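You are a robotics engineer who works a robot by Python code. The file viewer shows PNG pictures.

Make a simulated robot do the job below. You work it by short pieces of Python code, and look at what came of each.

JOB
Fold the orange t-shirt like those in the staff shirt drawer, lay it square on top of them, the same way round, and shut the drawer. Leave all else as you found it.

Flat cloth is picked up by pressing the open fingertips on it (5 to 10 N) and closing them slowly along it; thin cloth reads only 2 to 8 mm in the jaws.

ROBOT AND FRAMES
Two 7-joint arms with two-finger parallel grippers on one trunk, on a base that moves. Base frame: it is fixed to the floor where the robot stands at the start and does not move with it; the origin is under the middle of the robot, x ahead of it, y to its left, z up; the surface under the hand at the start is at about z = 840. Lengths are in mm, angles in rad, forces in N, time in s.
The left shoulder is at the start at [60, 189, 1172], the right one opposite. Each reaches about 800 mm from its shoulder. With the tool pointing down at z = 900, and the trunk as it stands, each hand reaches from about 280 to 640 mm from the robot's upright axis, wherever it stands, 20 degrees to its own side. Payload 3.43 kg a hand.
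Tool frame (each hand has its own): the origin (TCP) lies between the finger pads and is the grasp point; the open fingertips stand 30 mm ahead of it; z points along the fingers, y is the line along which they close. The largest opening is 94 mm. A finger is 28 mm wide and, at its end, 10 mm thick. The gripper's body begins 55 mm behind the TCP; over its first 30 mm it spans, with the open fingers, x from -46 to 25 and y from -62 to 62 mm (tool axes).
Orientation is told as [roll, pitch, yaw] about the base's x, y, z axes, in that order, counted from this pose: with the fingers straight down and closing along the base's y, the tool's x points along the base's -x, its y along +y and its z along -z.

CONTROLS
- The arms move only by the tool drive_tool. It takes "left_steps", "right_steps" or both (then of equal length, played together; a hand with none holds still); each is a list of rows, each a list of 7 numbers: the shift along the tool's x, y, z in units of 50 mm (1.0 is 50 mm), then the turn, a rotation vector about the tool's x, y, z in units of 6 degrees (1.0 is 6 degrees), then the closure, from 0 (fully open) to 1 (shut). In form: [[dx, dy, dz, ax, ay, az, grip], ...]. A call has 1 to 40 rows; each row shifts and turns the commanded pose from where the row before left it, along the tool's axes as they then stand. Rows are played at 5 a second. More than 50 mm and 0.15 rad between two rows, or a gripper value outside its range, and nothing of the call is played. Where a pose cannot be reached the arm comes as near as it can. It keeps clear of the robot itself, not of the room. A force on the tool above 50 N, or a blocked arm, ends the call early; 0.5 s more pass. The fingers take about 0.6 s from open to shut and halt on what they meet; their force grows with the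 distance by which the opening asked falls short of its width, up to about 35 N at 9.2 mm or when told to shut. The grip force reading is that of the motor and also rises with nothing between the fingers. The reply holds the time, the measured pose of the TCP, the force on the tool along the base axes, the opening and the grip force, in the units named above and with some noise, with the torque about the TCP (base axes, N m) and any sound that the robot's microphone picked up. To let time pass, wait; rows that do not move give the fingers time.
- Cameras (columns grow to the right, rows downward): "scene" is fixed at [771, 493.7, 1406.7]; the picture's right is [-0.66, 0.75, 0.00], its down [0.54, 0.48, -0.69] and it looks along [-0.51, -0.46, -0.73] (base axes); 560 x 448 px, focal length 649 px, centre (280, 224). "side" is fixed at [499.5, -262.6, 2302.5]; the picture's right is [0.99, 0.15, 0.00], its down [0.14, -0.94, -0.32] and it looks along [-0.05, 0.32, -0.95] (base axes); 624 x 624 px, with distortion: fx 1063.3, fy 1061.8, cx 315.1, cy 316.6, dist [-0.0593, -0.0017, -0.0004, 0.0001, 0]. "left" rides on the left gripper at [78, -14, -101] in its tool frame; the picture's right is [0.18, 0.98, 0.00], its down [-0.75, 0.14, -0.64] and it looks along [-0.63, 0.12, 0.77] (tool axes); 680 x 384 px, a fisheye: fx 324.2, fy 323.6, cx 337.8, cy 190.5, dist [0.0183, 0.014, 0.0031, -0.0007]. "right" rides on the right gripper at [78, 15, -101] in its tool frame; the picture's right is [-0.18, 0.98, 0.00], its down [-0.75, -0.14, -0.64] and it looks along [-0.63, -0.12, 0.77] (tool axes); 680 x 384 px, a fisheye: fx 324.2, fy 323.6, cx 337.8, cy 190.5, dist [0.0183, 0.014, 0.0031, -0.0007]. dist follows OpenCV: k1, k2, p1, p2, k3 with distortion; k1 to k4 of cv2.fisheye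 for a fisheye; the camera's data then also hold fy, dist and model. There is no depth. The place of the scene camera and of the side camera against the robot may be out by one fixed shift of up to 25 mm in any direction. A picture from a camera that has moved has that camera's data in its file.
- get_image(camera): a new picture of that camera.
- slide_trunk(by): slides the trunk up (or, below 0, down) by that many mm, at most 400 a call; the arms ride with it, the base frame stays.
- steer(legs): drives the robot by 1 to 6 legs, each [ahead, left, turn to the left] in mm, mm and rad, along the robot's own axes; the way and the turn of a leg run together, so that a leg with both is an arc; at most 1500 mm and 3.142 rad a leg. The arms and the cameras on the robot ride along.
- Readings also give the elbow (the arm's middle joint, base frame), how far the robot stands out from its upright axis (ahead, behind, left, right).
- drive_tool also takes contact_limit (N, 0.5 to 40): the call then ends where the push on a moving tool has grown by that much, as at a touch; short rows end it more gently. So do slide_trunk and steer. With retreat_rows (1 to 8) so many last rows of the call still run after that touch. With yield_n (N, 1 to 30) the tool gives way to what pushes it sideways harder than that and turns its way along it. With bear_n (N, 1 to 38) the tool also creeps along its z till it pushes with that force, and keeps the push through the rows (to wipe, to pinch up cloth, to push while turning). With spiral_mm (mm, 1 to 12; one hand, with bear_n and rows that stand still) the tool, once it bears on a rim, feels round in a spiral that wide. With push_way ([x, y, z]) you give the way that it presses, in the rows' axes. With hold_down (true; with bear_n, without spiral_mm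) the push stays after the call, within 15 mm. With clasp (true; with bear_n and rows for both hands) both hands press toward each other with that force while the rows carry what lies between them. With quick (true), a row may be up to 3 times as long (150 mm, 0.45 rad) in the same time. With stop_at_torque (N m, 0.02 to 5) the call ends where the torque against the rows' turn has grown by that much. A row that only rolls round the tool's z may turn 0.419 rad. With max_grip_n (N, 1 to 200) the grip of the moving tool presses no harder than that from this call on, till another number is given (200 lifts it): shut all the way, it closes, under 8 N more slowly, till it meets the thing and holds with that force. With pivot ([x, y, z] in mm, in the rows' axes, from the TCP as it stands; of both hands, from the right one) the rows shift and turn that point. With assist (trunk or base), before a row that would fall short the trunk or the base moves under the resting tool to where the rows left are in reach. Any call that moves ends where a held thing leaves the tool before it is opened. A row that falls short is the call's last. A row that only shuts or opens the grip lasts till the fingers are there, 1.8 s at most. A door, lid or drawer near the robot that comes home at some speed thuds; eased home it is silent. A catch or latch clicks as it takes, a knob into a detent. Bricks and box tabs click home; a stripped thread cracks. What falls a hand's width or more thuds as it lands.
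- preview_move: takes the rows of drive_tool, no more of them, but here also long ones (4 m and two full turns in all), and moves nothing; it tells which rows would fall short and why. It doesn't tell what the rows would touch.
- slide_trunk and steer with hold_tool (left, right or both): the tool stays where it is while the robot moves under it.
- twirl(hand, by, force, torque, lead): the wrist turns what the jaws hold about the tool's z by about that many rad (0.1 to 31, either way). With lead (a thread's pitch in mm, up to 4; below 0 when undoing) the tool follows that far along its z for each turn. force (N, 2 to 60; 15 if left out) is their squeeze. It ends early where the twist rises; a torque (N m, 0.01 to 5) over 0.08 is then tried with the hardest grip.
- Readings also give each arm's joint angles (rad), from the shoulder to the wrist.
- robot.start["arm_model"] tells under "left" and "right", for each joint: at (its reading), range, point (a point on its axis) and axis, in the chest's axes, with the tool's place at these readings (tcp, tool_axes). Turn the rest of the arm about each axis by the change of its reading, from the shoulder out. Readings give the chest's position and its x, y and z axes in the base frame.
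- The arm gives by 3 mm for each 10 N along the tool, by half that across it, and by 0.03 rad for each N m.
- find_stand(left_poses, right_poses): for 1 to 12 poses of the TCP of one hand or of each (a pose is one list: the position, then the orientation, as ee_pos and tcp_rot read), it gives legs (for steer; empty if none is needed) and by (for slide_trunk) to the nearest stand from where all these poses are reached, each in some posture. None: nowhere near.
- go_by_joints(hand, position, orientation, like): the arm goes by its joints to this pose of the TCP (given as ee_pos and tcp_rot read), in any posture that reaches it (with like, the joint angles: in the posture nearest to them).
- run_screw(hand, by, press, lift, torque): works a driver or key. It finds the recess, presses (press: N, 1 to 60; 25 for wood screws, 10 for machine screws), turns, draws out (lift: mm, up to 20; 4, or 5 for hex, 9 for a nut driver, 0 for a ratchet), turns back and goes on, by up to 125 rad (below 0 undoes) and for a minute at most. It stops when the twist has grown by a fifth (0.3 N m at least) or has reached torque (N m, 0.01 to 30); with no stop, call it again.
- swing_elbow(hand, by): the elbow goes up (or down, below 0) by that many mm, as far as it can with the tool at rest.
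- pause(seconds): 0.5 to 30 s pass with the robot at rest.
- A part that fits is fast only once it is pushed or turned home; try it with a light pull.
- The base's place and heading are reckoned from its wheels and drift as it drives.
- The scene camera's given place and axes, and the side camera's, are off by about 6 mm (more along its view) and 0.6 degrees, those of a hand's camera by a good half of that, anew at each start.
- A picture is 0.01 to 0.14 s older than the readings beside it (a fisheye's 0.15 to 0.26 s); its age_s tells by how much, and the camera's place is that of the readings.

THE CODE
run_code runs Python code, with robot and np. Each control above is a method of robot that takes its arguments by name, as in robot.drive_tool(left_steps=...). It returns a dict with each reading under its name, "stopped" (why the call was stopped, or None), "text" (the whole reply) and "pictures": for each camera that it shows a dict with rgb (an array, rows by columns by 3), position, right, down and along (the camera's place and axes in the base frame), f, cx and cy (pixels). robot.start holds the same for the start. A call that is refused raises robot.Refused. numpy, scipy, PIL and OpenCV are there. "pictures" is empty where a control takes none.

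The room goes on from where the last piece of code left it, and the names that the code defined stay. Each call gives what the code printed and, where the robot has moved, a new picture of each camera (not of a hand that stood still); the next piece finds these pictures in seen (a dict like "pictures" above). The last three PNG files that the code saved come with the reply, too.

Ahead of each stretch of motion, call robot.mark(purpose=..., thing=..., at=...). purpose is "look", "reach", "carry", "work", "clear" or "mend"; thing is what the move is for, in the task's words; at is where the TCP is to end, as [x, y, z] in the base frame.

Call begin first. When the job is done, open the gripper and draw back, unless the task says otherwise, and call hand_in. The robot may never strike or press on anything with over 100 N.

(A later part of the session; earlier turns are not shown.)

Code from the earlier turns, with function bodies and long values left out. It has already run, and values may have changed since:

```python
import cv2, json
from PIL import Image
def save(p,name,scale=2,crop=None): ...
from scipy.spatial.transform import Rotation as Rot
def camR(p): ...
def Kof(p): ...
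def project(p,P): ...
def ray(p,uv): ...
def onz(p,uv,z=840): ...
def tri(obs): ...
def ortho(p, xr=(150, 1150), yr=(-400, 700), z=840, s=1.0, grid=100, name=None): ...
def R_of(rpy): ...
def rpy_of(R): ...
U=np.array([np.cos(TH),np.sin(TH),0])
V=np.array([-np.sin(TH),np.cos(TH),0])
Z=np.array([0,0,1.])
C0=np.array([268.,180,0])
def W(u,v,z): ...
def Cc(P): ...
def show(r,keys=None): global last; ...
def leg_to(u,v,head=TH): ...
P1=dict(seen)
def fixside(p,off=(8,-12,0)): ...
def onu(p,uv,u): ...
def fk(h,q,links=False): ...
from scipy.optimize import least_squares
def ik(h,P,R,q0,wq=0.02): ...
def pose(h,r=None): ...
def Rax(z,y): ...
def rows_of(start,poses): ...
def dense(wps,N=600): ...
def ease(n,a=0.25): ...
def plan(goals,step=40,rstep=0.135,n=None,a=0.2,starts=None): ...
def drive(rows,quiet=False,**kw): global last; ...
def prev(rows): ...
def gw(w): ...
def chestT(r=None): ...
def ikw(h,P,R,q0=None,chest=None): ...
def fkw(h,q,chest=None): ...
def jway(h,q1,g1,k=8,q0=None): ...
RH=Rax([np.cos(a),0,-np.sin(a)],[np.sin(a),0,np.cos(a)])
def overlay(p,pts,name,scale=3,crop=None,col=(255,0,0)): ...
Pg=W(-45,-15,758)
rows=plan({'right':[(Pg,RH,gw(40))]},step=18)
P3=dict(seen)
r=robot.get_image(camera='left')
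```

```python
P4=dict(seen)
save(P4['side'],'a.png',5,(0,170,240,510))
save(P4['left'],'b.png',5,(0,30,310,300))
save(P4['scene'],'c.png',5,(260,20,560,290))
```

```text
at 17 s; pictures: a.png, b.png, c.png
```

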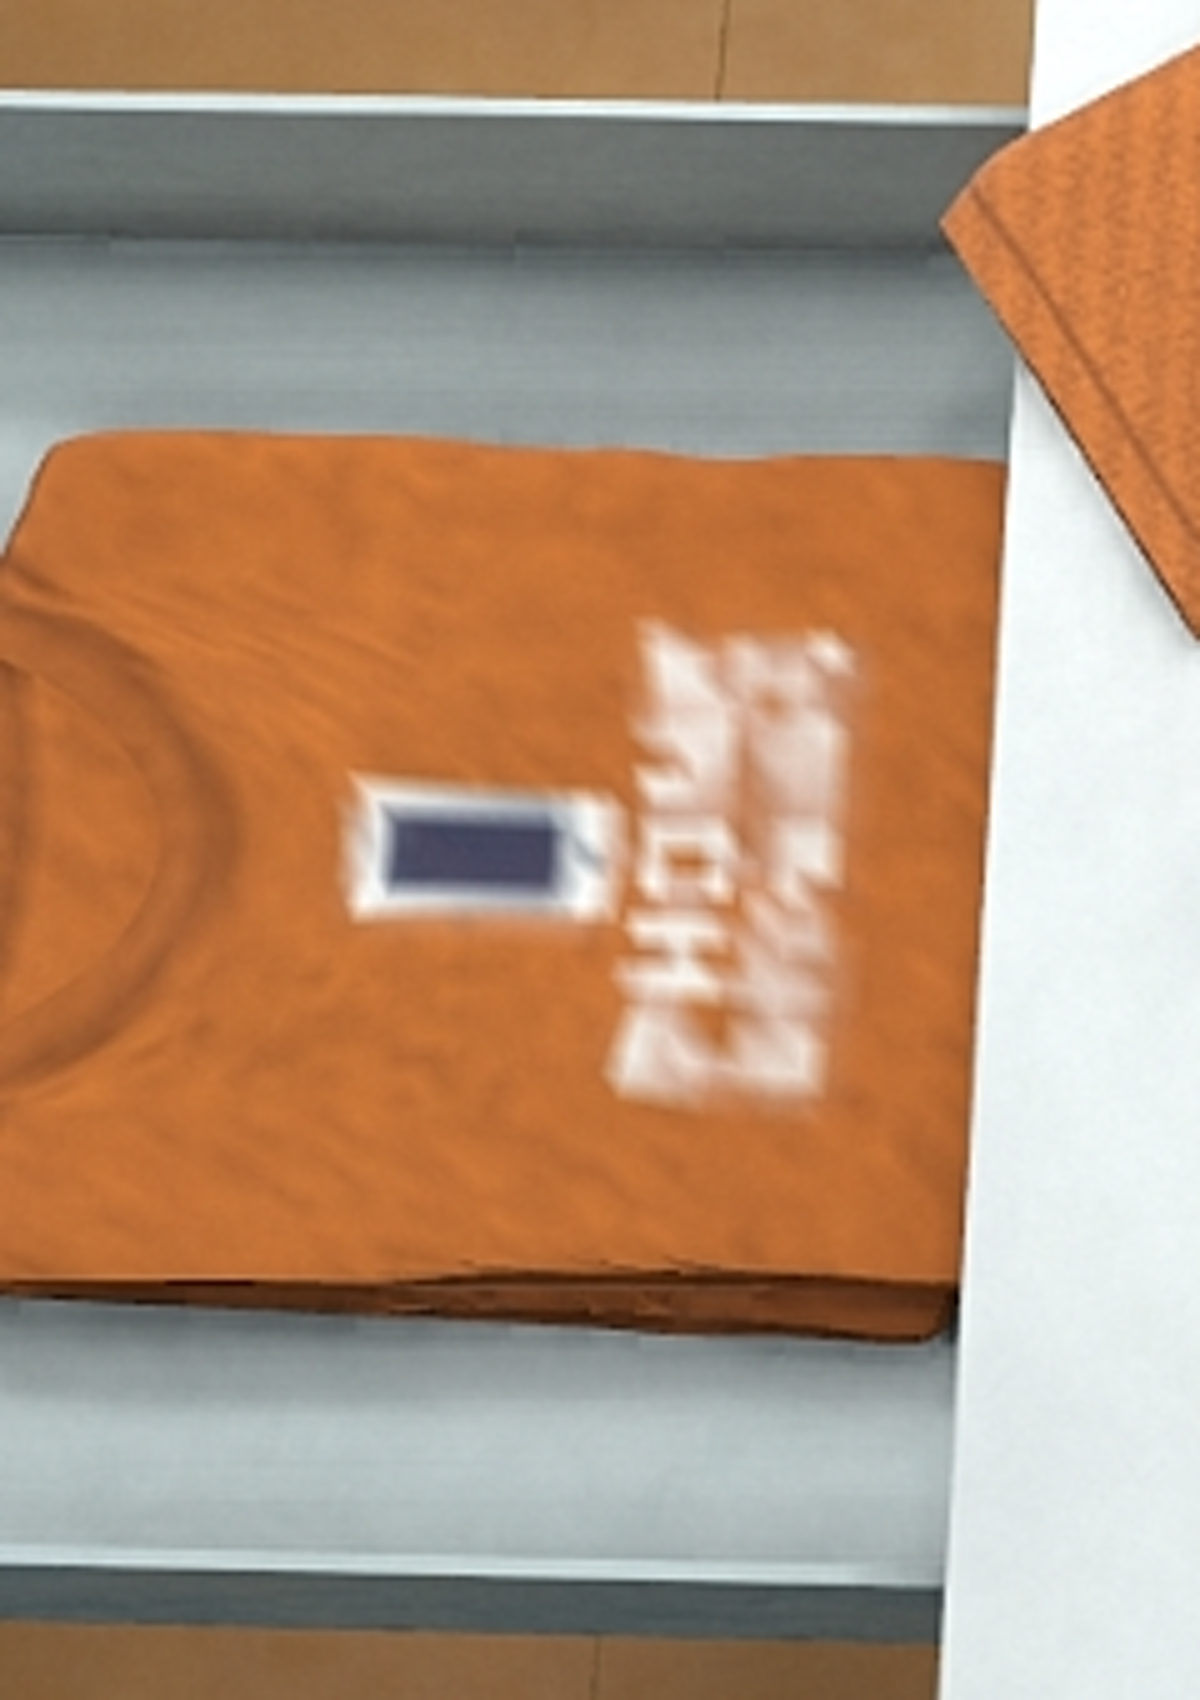

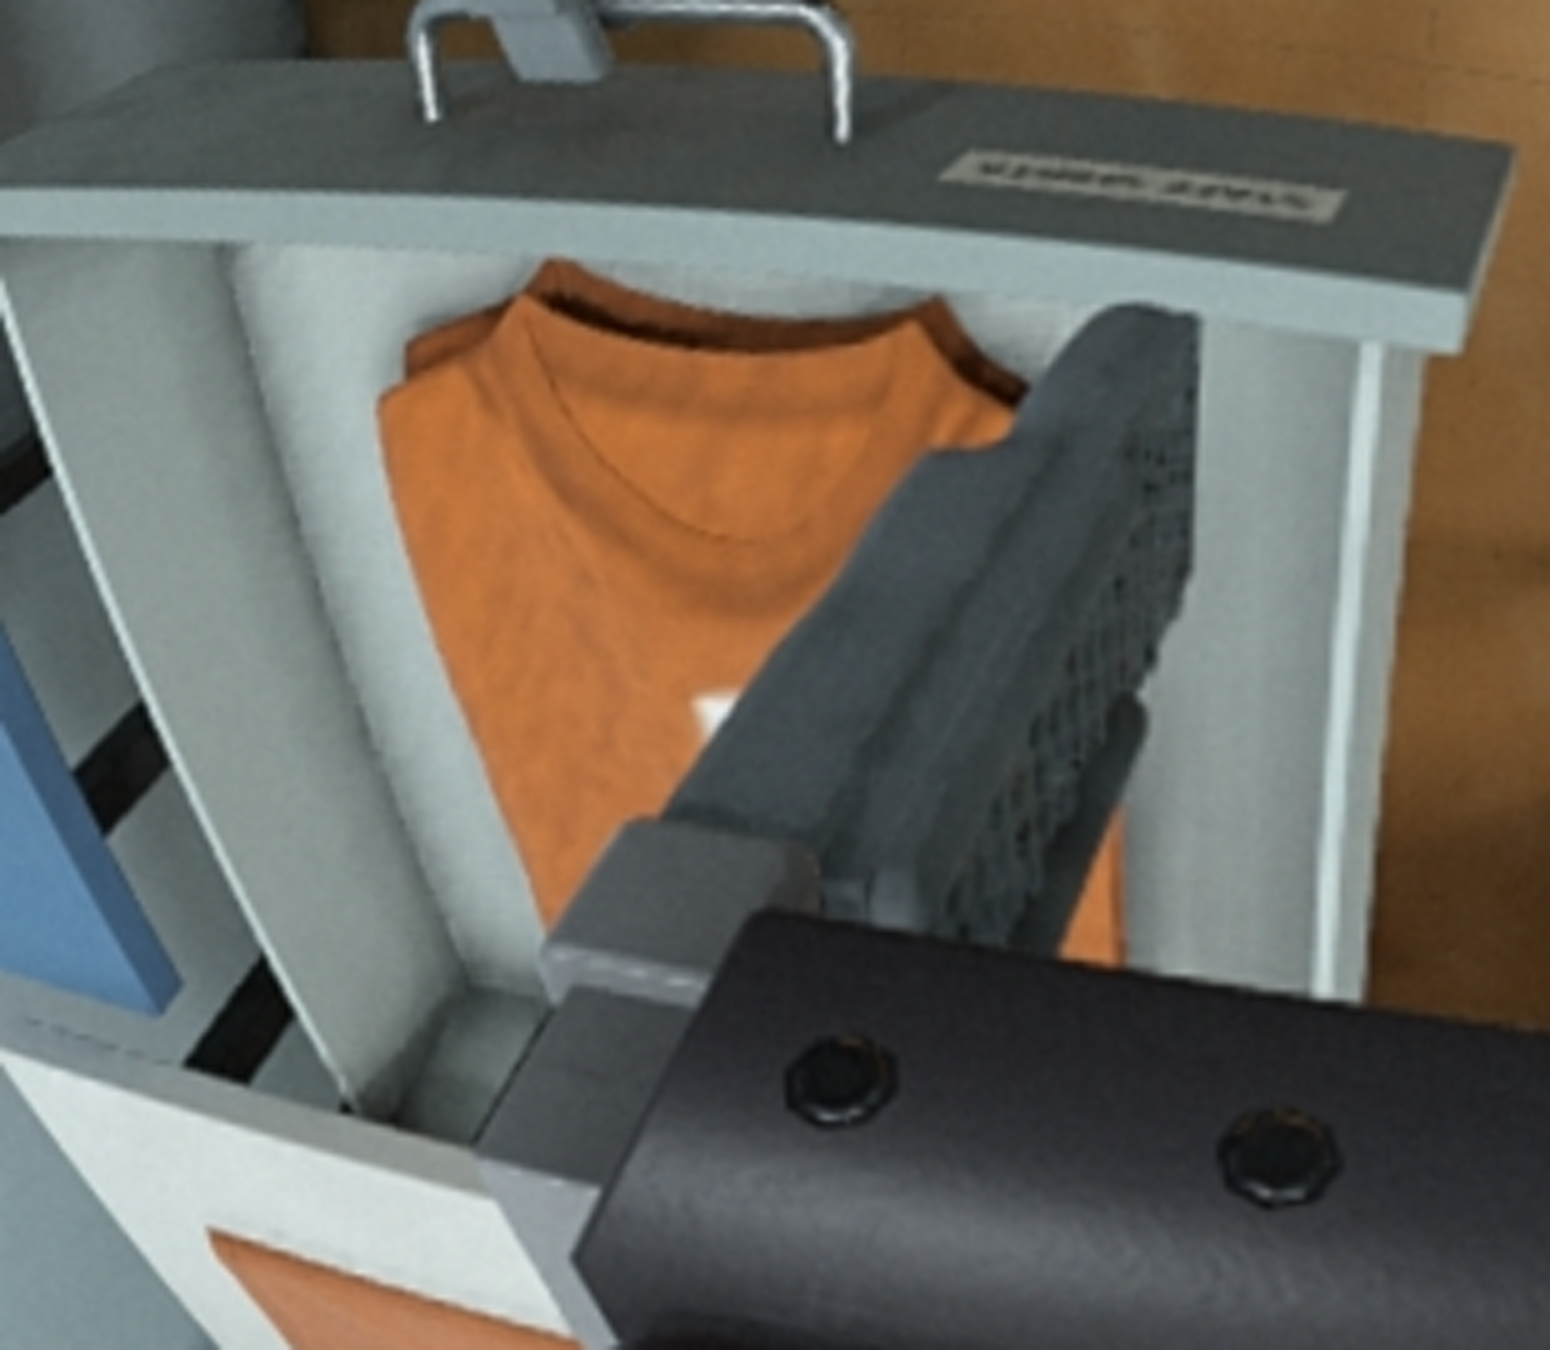

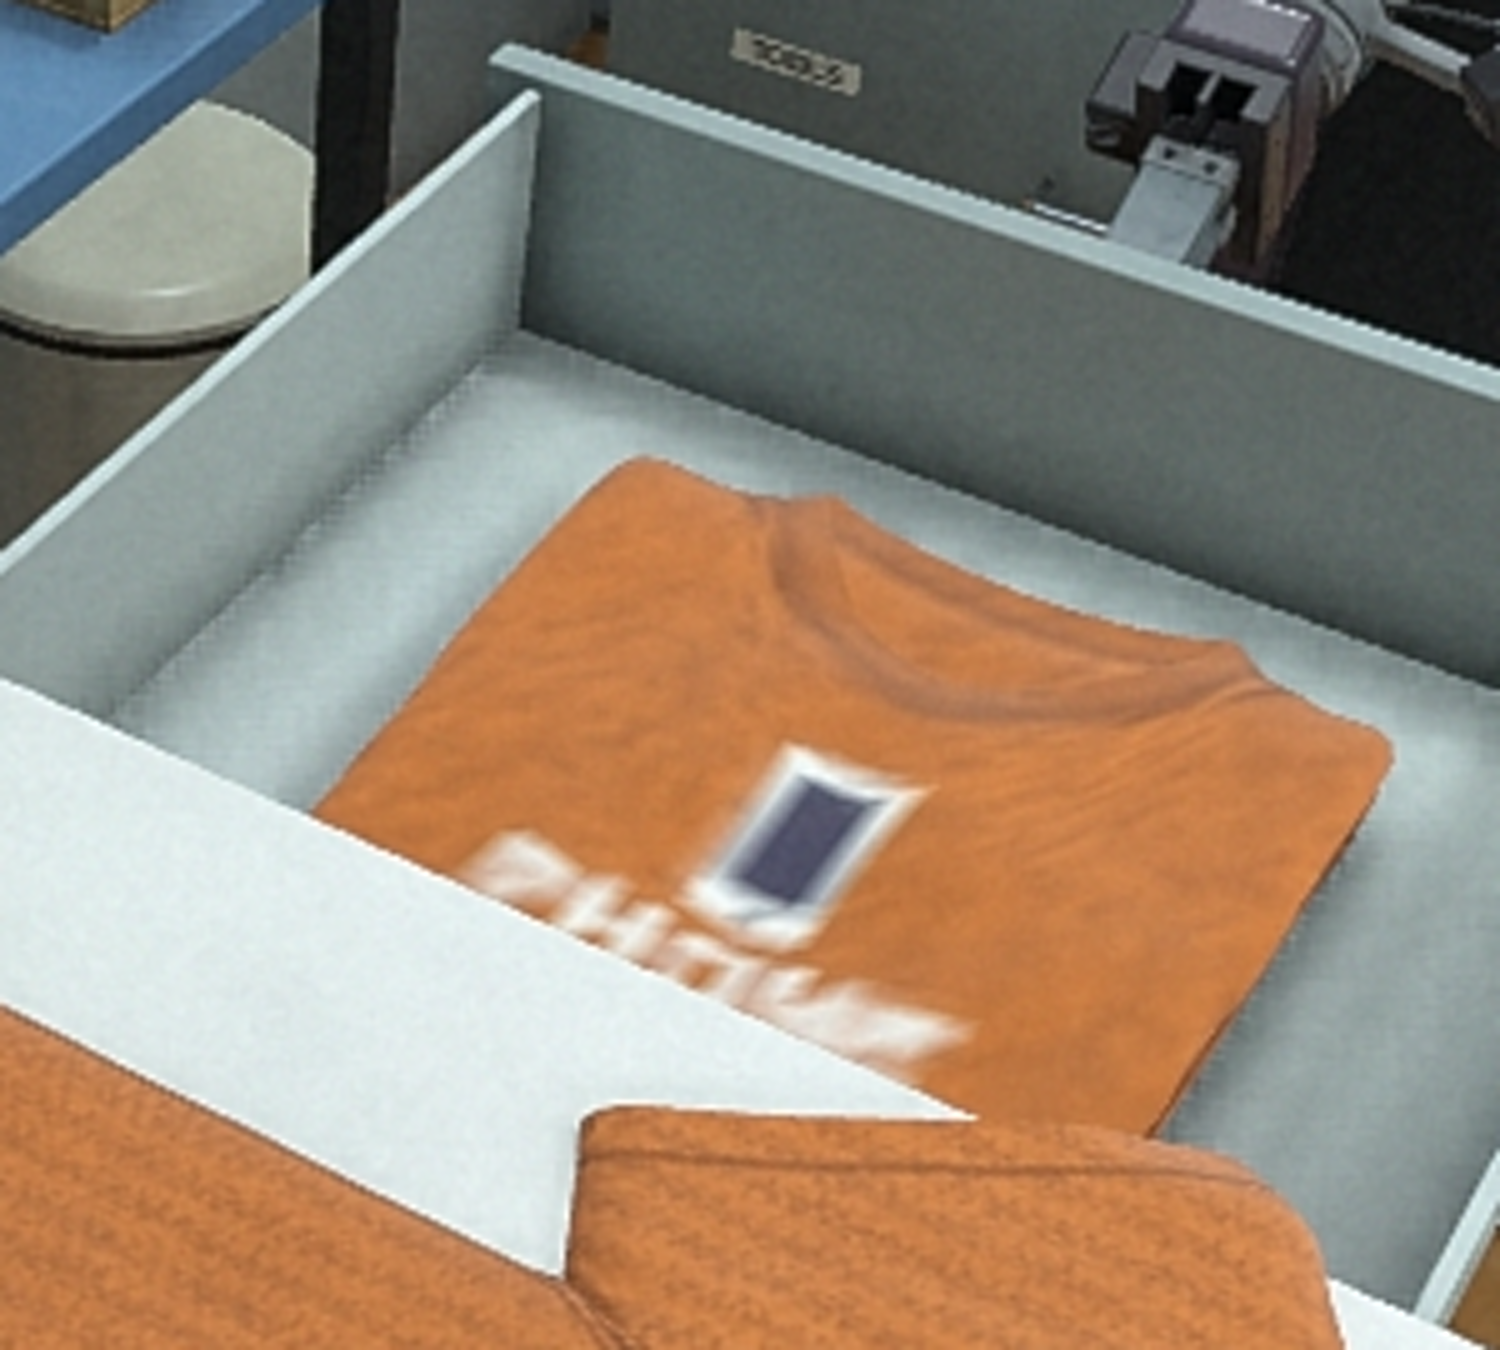

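```python
SIDE=fixside(P1['side'],(9,-12,0))
def sidecam(p): 
    q=dict(SIDE); q['rgb']=p['rgb']; return q
def orthoT(p,ur=(-450,800),vr=(-480,480),z=840,s=1.0,grid=50,name=None):
    us=np.arange(ur[0],ur[1],1/s); vs=np.arange(vr[1],vr[0],-1/s)
    A,B=np.meshgrid(us,vs); Pw=C0+A[...,None]*U+B[...,None]*V+z*Z
    uv=project(p,Pw).astype(np.float32)
    im=cv2.remap(np.ascontiguousarray(p['rgb']),uv[...,0],uv[...,1],cv2.INTER_CUBIC)
    if grid:
        ov=im.copy()
        gu=range(int(np.ceil(ur[0]/grid))*grid,ur[1],grid); gv=range(int(np.ceil(vr[0]/grid))*grid,vr[1],grid)
        for x in gu: cv2.line(ov,(int((x-ur[0])*s),0),(int((x-ur[0])*s),im.shape[0]),(0,255,255),1)
        for y in gv: cv2.line(ov,(0,int((vr[1]-y)*s)),(im.shape[1],int((vr[1]-y)*s)),(0,255,255),1)
        im=cv2.addWeighted(ov,0.3,im,0.7,0)
        for x in gu: cv2.putText(im,str(x),(int((x-ur[0])*s)+2,12),0,0.4,(0,0,255),1)
        for y in gv: cv2.putText(im,str(y),(2,int((vr[1]-y)*s)-2),0,0.4,(0,0,255),1)
    if name: Image.fromarray(im).save(name)
    return im
# fit scene camera to side camera by table-plane matches
pairs=[((262,574),(109,146)),((271,287),(373,276)),((241.5,297),(377,241.5)),((390,262),(298,392)),((390,302),(266,375)),((205,262.5*0+245),(455,243))]
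X=np.array([onz(SIDE,[a],842)[0] for a,b in pairs[:5]]); uv=np.array([b for a,b in pairs[:5]],float)
def adj(p,x):
    q=dict(p); R=Rot.from_rotvec(x[3:]/1000).as_matrix()
    q['position']=p['position']+x[:3]
    for k in ('right','down','along'): q[k]=R@p[k]
    return q
edge=[(117,90.5),(260,156),(380,210),(545,283)]
def res(x):
    q=adj(P1['scene'],x)
    return np.r_[(project(q,X)-uv).ravel(),Cc(onz(q,edge,840))[:,0]/1.5,x[:3]/15,x[3:]/8]
sol=least_squares(res,np.zeros(6)); print(sol.x,res(sol.x))
SCENE=adj(P1['scene'],sol.x)
def scenecam(p):
    q=dict(SCENE); q['rgb']=p['rgb']; return q
print('table corner',Cc(onz(SCENE,[(117,90.5)],840)),Cc(onz(SIDE,[(214.5,58)],840)))
# stack at 275 out
for nm,a,b in [('collar tip -v',(278/4,160+916/4),(230+628/4,50+461/4)),('collar tip +v',(316/4,160+556/4),(230+968/4,50+597/4)),('corner -v',(345/4,160+1068/4),(230+465/4,50+428/4)),('corner +v',(412/4,160+402/4),(230+1092/4,50+695/4)),('floor corner -v',(128/4,160+1275/4),(230+375/4,50+300/4)),('front top -v',(35/4,160+1340/4),(230+337/4,50+78/4))]:
    Xp,e=tri([(SIDE,a),(SCENE,b)]); print(nm,Cc(Xp),e)
for nm,a,b in [('screen tl',(385/5,170+890/5),(260+800/5,20+778/5)),('screen tr',(387/5,170+805/5),(260+880/5,20+798/5))]:
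    Xp,e=tri([(SIDE,a),(SCENE,b)]); print(nm,Cc(Xp),e)
print('drawer floor corners',Cc(onz(P4['left'],[(94,226)],700)))
orthoT(sidecam(P4['side']),(-450,100),(-300,300),z=730,s=2,name='a.png')
orthoT(scenecam(P4['scene']),(-450,100),(-300,300),z=730,s=2,name='b.png')
orthoT(sidecam(P4['side']),(-100,760),(-460,460),z=842,s=1.4,name='c.png')
```

```text
[ 13.29  31.41   0.06 -33.48  18.35  28.79] [ 3.9  -0.25 -7.96 -4.42 -5.71  2.23 13.53  9.82 -6.06 -5.67  0.48  1.5
  1.14 -0.45  0.89  2.09  0.   -4.19  2.29  3.6 ]
table corner [[   0.73 -453.66  840.  ]] [[ -0.29 447.86 840.  ]]
collar tip -v [-205.62  -71.56  729.37] [0.2, 0.2]
collar tip +v [-204.65   75.37  731.92] [1.4, 1.4]
corner -v [-173.22 -131.64  739.55] [1.6, 1.6]
corner +v [-169.81  136.99  742.47] [1.1, 1.1]
floor corner -v [-245.54 -214.96  728.34] [4.8, 4.8]
front top -v [-255.16 -250.55  820.28] [0.7, 0.7]
screen tl [-196.85   -9.71  743.53] [0.4, 0.4]
screen tr [-197.85   16.56  747.55] [0.5, 0.5]
drawer floor corners [[  18.71 -221.11  700.  ]]
at 17 s; pictures: a.png, b.png, c.png
```

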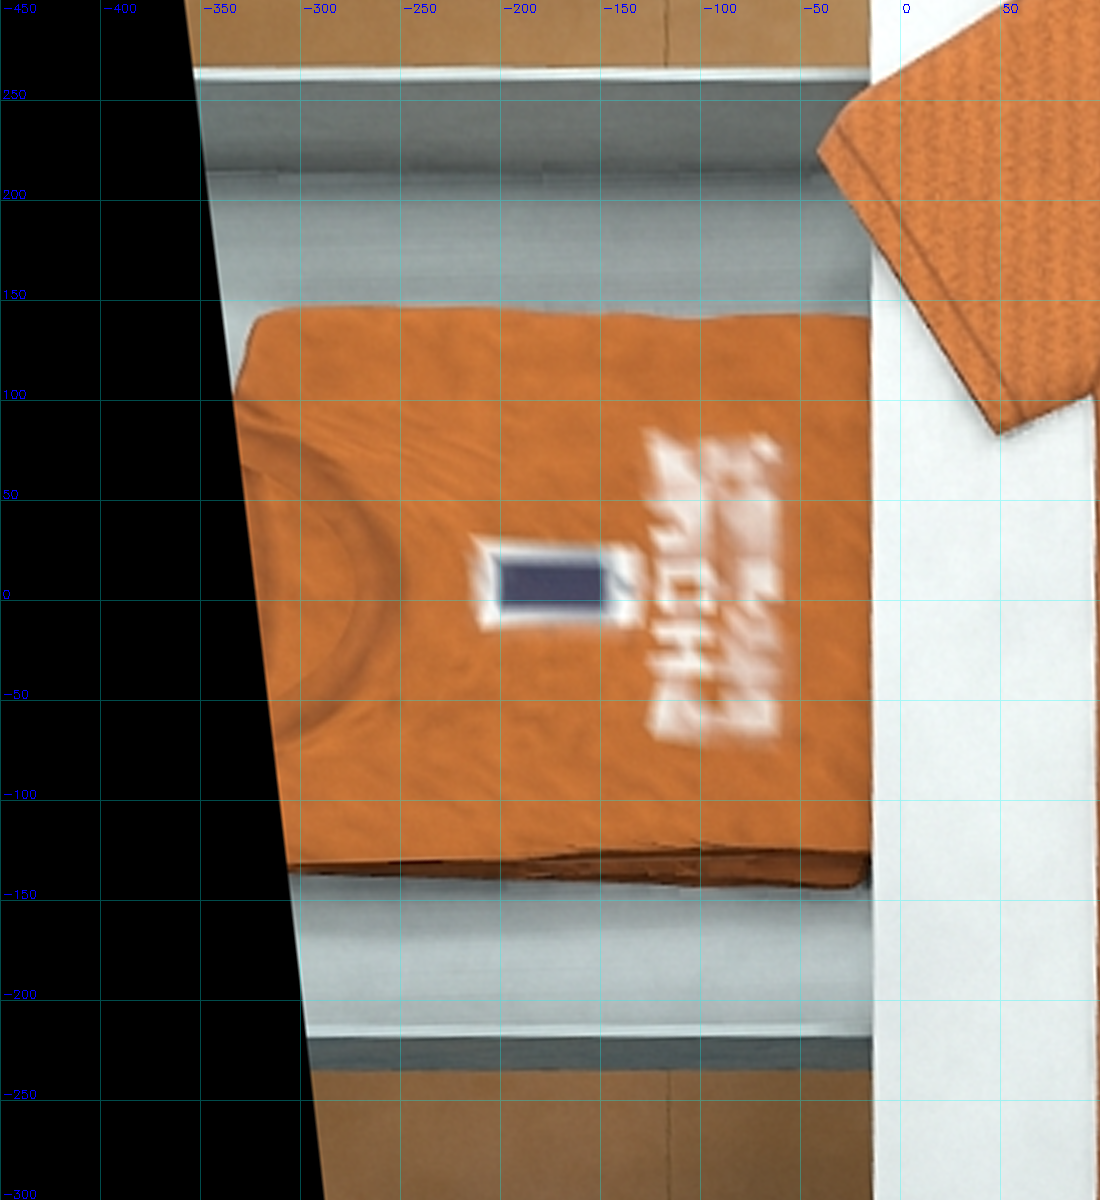

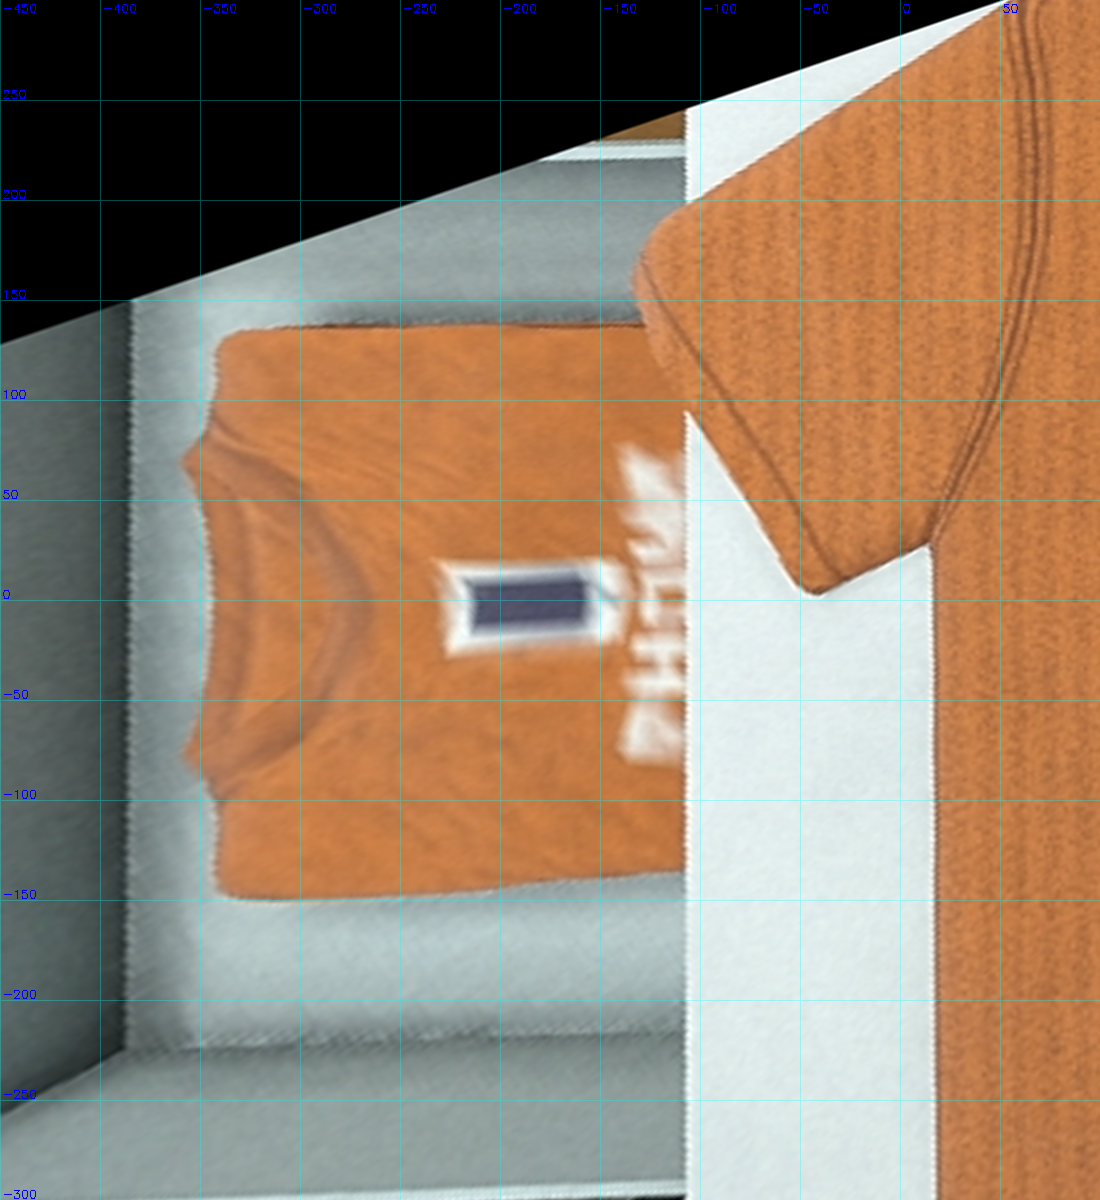

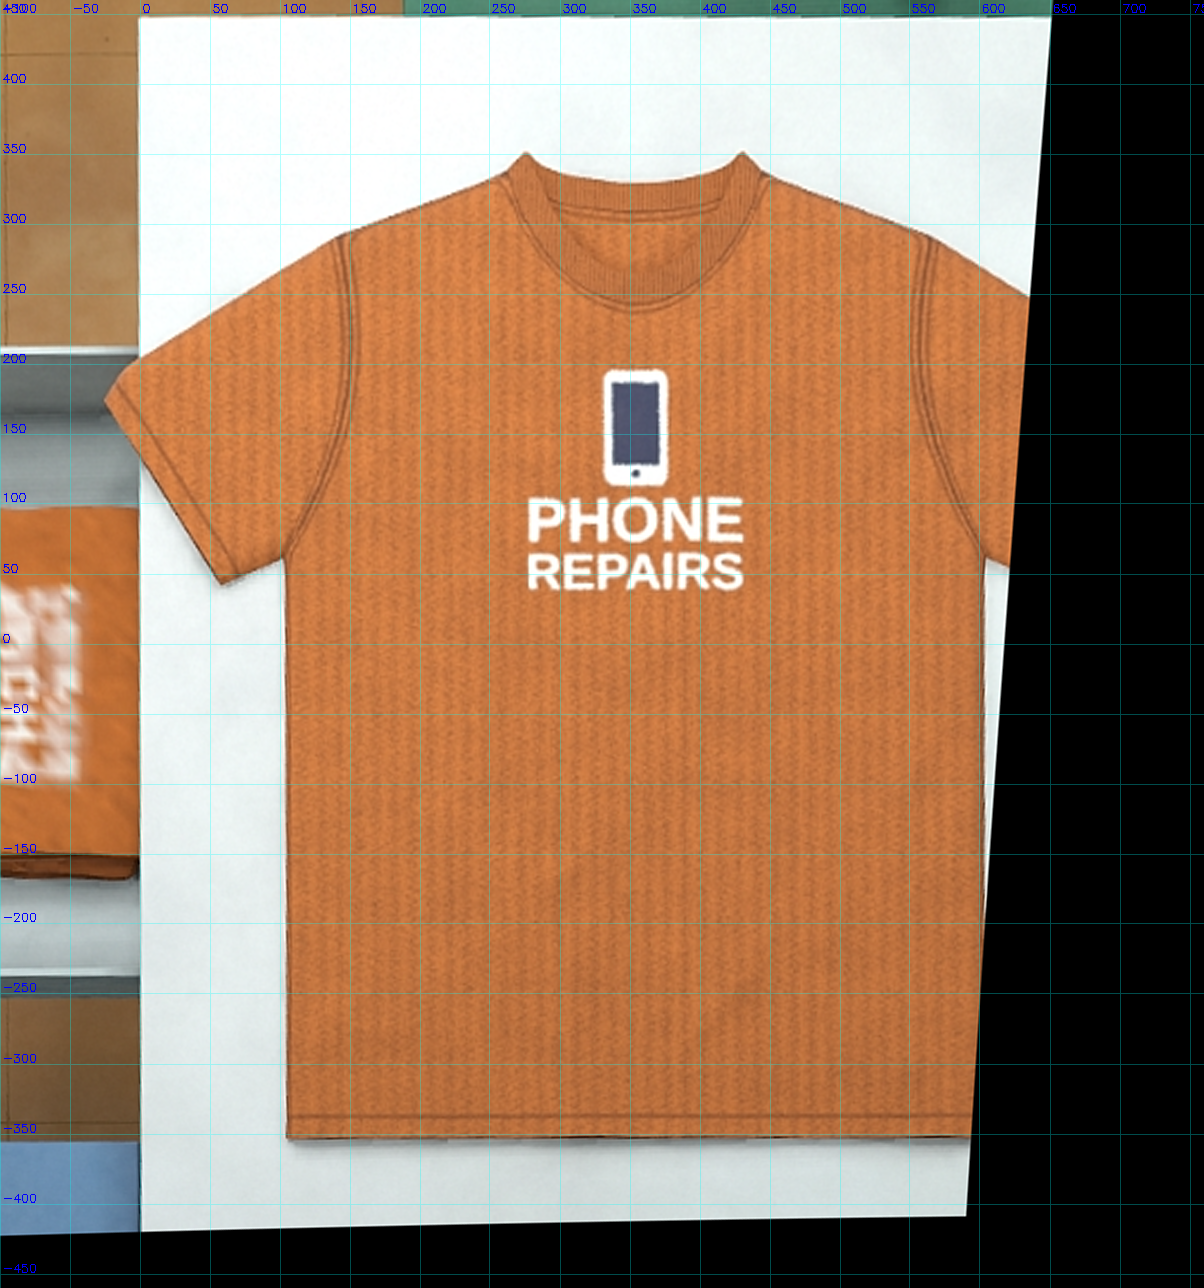

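```python
pairs=[((262,574.5),(109,145.5)),((271,287),(373,276)),((241.5,297.5),(377,241)),((390,262),(321,407)),((390,302),(266,375))]
X=np.array([onz(SIDE,[a],842)[0] for a,b in pairs]); uv=np.array([b for a,b in pairs],float)
sol=least_squares(res,np.zeros(6)); print(sol.x,res(sol.x))
SCENE=adj(P1['scene'],sol.x)
print('table corner',Cc(onz(SCENE,[(117,90.5)],840)))
for nm,a,b in [('collar tip -v',(278/4,160+916/4),(230+628/4,50+461/4)),('collar tip +v',(316/4,160+556/4),(230+968/4,50+597/4)),('corner -v',(345/4,160+1068/4),(230+465/4,50+428/4)),('corner +v',(412/4,160+402/4),(230+1092/4,50+695/4)),('floor corner -v',(128/4,160+1275/4),(230+375/4,50+300/4)),('front top -v',(2/4,160+1338/4),(230+358/4,50+66/4)),
  ('screen tl',(385/5,170+890/5),(260+800/5,20+778/5)),('screen tr',(387/5,170+805/5),(260+880/5,20+798/5))]:
    Xp,e=tri([(SIDE,a),(SCENE,b)]); print(nm,Cc(Xp),e)
for nm,a,b in [('tip-v',(524/5,30+297/5),(260+833/5,20+495/5)),('tip+v',(915/5,30+320/5),(260+1232/5,20+643/5))]:
    Xp,e=tri([(P4['left'],a),(SCENE,b)]); print(nm,Cc(Xp),e)
print('lower shirt far corner',Cc(onz(SIDE,[(950/5,170+1335/5)],715)))
a=orthoT(sidecam(P4['side']),(-450,50),(-260,260),z=735,s=1.6)
b=orthoT(scenecam(P4['scene']),(-450,50),(-260,260),z=735,s=1.6)
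Image.fromarray(np.hstack([a,b])).save('a.png')
orthoT(P4['left'],(-450,50),(-260,260),z=735,s=1.6,name='b.png')
orthoT(scenecam(P1['scene']),(-900,-300),(-300,300),z=300,s=1.6,name='c.png')
```

```text
[ 17.32   3.12   3.5  -13.66  16.68   6.85] [ 0.47  0.15 -2.68 -1.95 -1.99  4.2   0.16  1.16  1.88  0.46  0.1   1.7
  1.76  0.64  1.15  0.21  0.23 -1.71  2.08  0.86]
table corner [[   0.15 -443.27  840.  ]]
collar tip -v [-207.23  -69.78  724.75] [0.9, 0.9]
collar tip +v [-205.48   76.63  728.54] [1.4, 1.4]
corner -v [-174.78 -129.97  735.15] [2.5, 2.5]
corner +v [-170.06  137.53  740.15] [0.7, 0.7]
floor corner -v [-249.07 -212.37  720.7 ] [3.0, 3.0]
front top -v [-271.18 -246.97  812.32] [3.3, 3.3]
screen tl [-197.88   -8.39  739.88] [0.7, 0.7]
screen tr [-198.74   17.75  744.14] [0.6, 0.6]
tip-v [-357.39  -67.78  723.8 ] [3.7, 3.7]
tip+v [-361.3    76.85  722.78] [2.6, 2.6]
lower shirt far corner [[ -17.77 -139.12  715.  ]]
at 17 s; pictures: a.png, b.png, c.png
```

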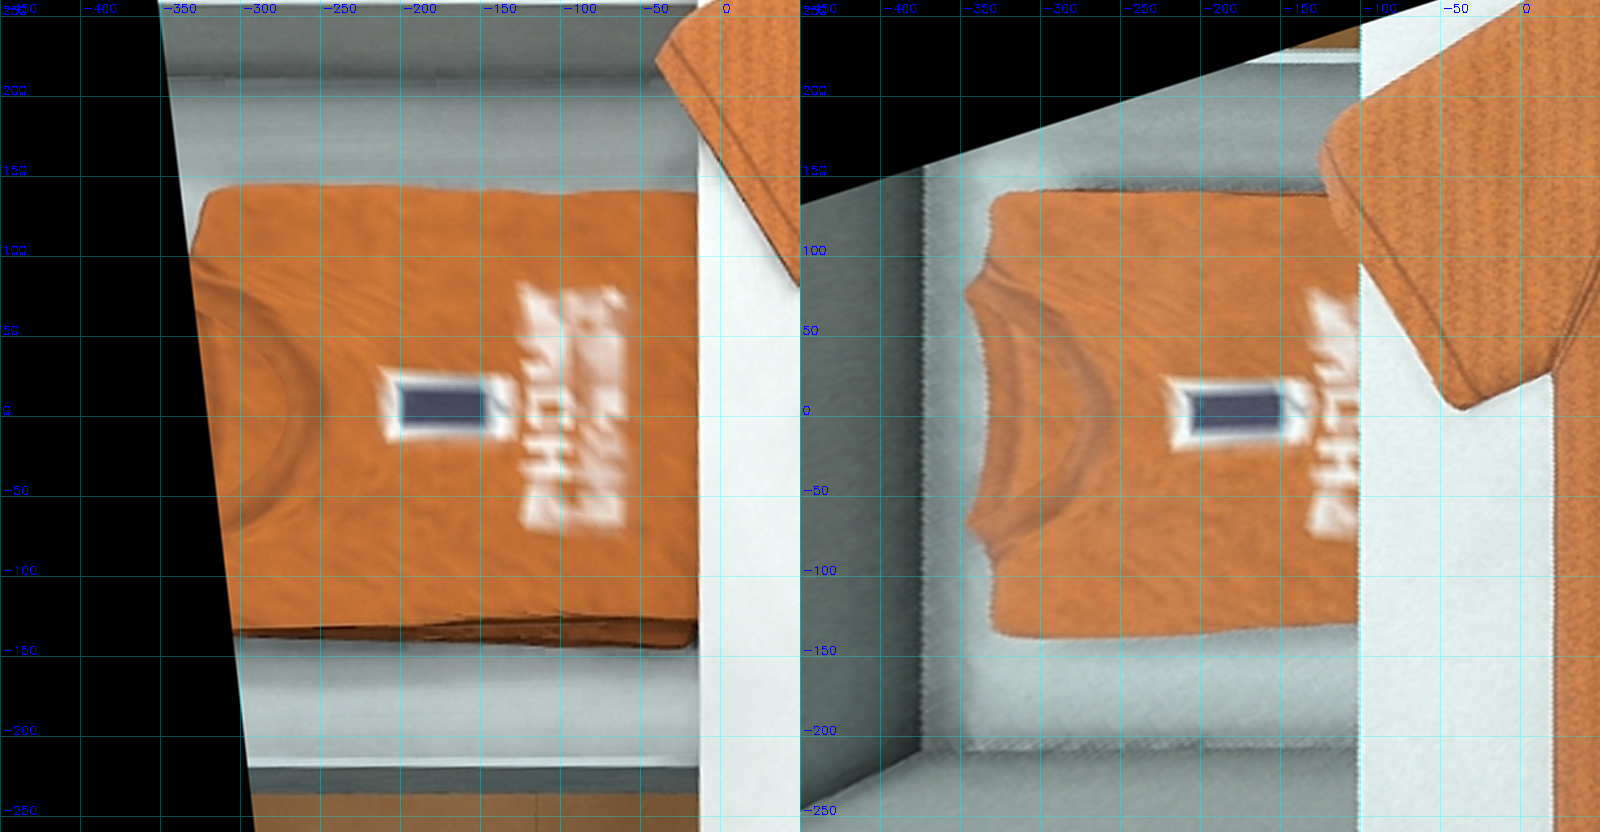

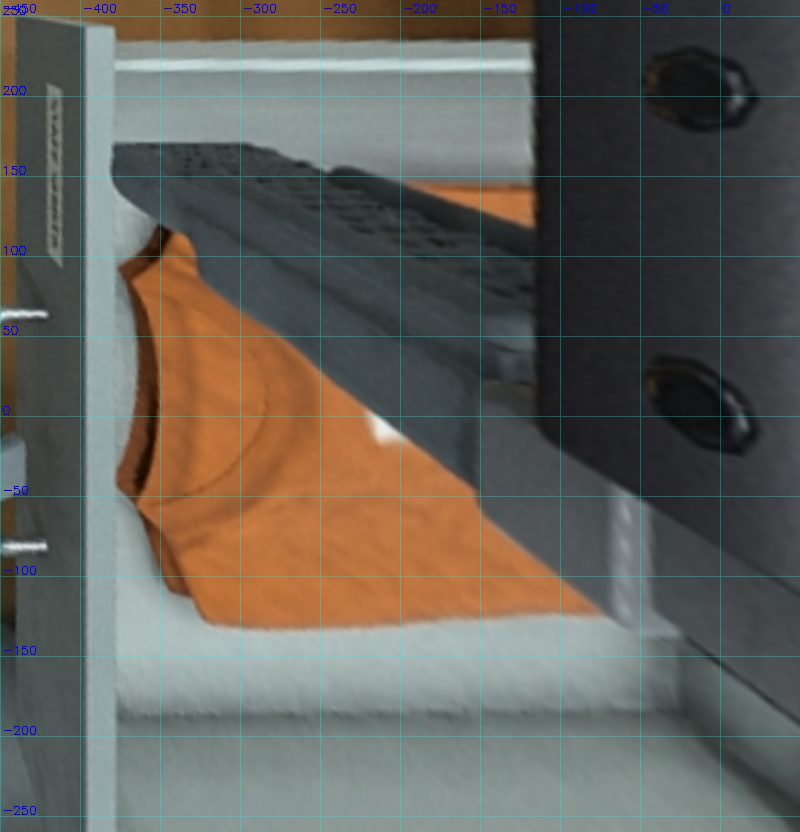

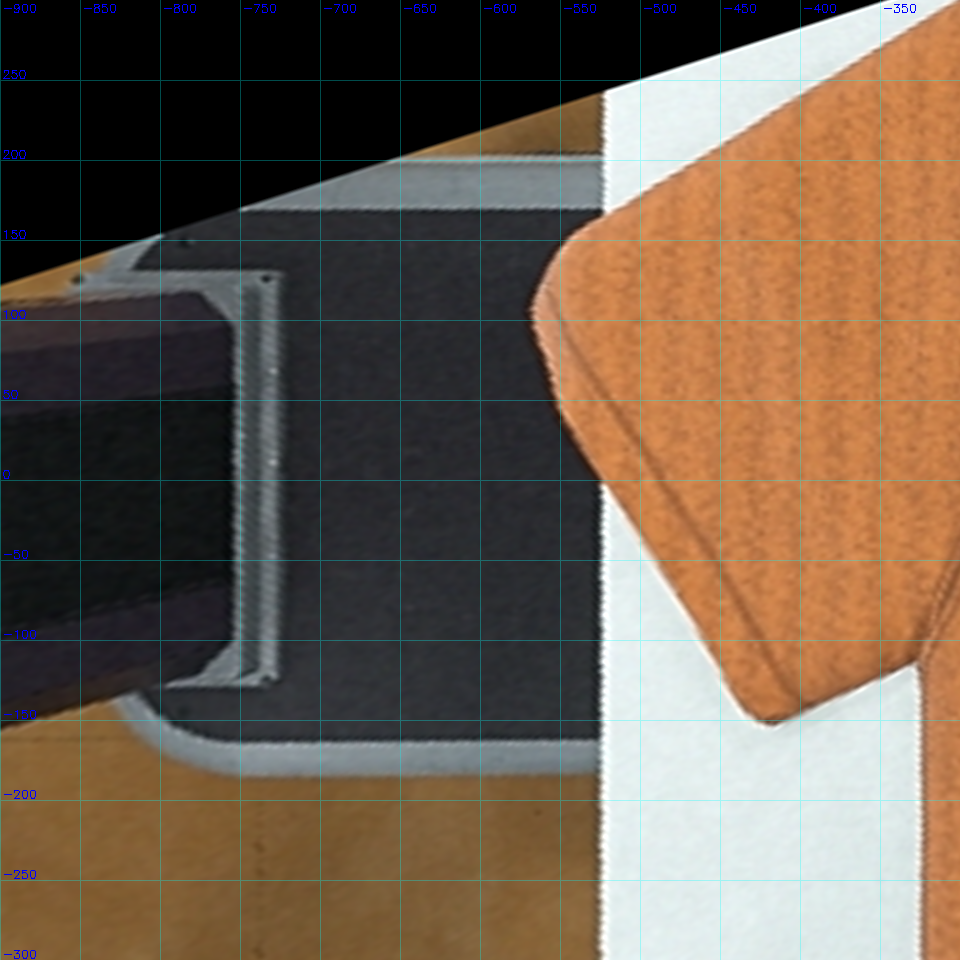

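```python
def avg(cam,n=6):
    ps=[robot.get_image(camera=cam)['pictures'][cam] for i in range(n)]
    p=dict(ps[-1]); p['rgb']=np.mean([q['rgb'].astype(float) for q in ps],0).astype(np.uint8); return p
A={c:avg(c) for c in ('side','left','scene')}
def boost(im,g=0.6): return (255*(im/255.)**g).astype(np.uint8)
save(boost(A['side']['rgb']),'a.png',8,(0,400,200,455))
save(boost(A['left']['rgb']),'b.png',10,(65,70,225,150))
save(boost(A['scene']['rgb']),'c.png',8,(440,130,560,260))
```

```text
at 17 s; pictures: a.png, b.png, c.png
```

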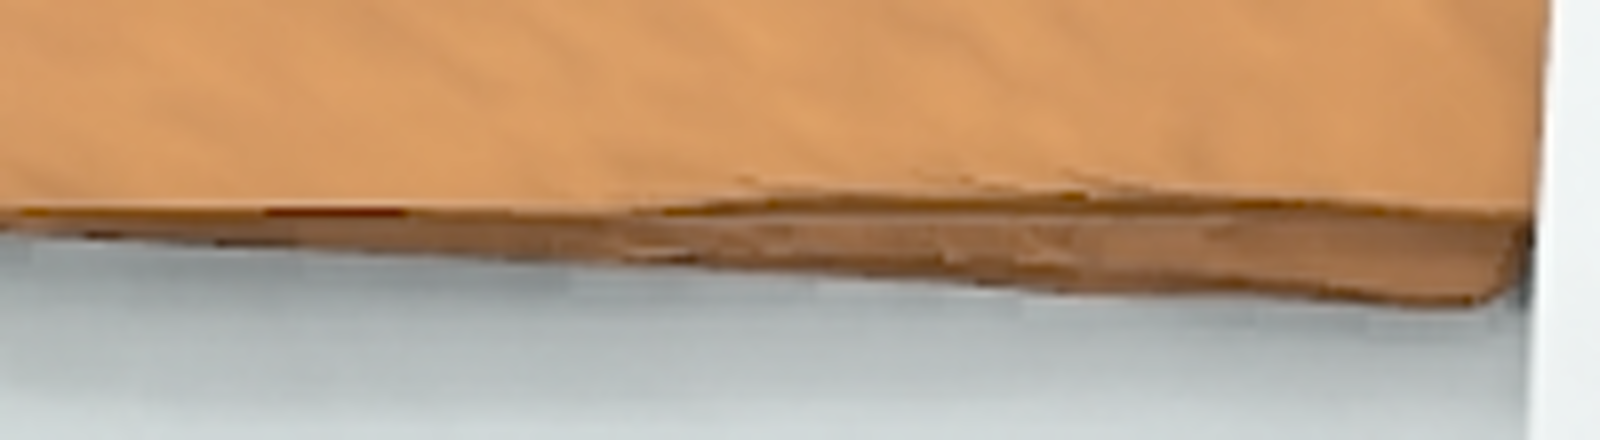

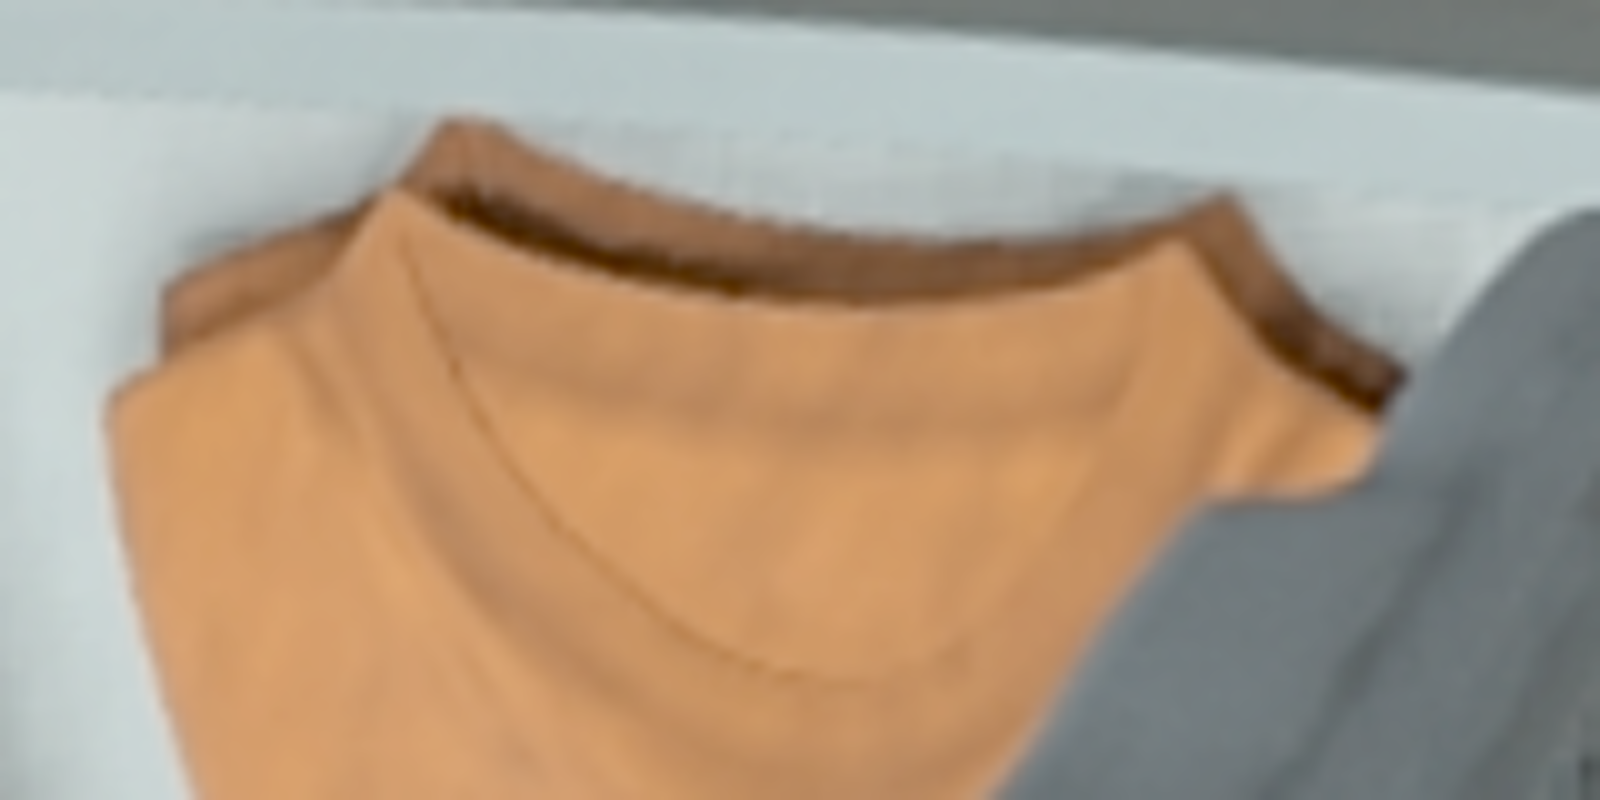

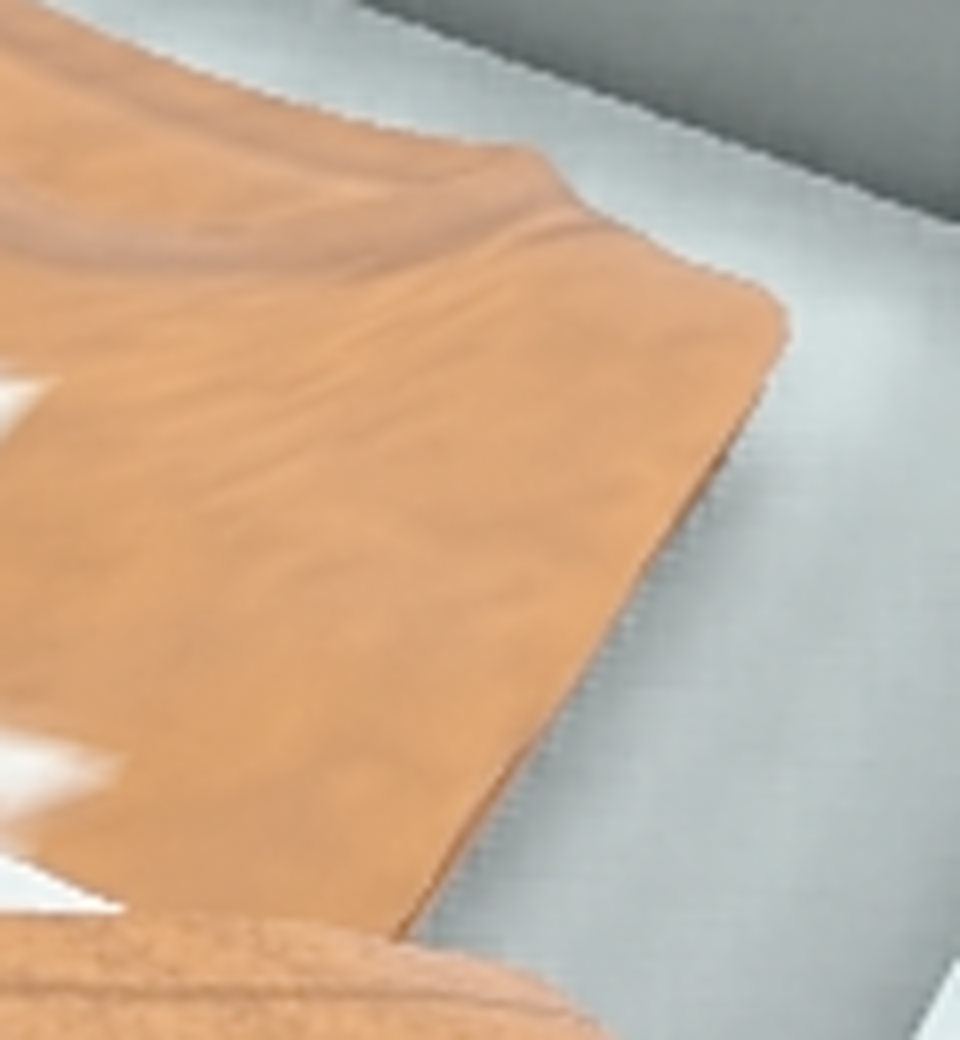

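```python
robot.mark(purpose='work',thing='staff shirt drawer',at=W(-45,-15,758).tolist())
r=robot.steer(legs=[[280,0,0]]); show(r)
if not r['stopped']:
    P,R=pose('right'); c=Cc(P)
    r=drive(plan({'right':[(W(-56,c[1],758.5),R,1.0)]},step=24,a=0.4),yield_n=8)
```

```text
t 27.3 stopped: None | base [-261.9, 113.6, 0.136] chest [-261.2, 113.9, 1169.0]
  left uvz [-205.51  291.46 1042.  ] rot [-0.005, 0.009, 0.14] F [0.2, -0.2, 0.0] w 94.1 g 0.0 q [0.353, 0.136, 0.271, 2.176, 0.002, 0.567, -0.347]
  right uvz [-188.02  -12.92  758.8 ] rot [1.056, -0.012, -1.445] F [-12.0, -2.8, 0.0] w 9.7 g 35.5 q [-1.021, 1.25, 0.75, 1.553, 0.89, -1.293, 1.922]
t 29.3 stopped: None | base [-262.3, 113.6, 0.136] chest [-262.5, 113.8, 1169.1]
  left uvz [-206.83  291.43 1042.2 ] rot [-0.005, 0.007, 0.14] F [0.3, 0.0, 0.0] w 94.1 g 0.2 q [0.353, 0.134, 0.271, 2.178, 0.002, 0.567, -0.349]
  right uvz [-62.83 -12.52 758.3 ] rot [1.046, -0.009, -1.438] F [-14.1, 1.1, 0.2] w 9.7 g 34.7 q [-0.635, 1.272, 0.613, 1.388, 0.602, -1.152, 1.648]
  > right joints allow a turn about the tool's z of: [1.396, -4.538]
at 29 s; pictures: scene, right, left, side
```

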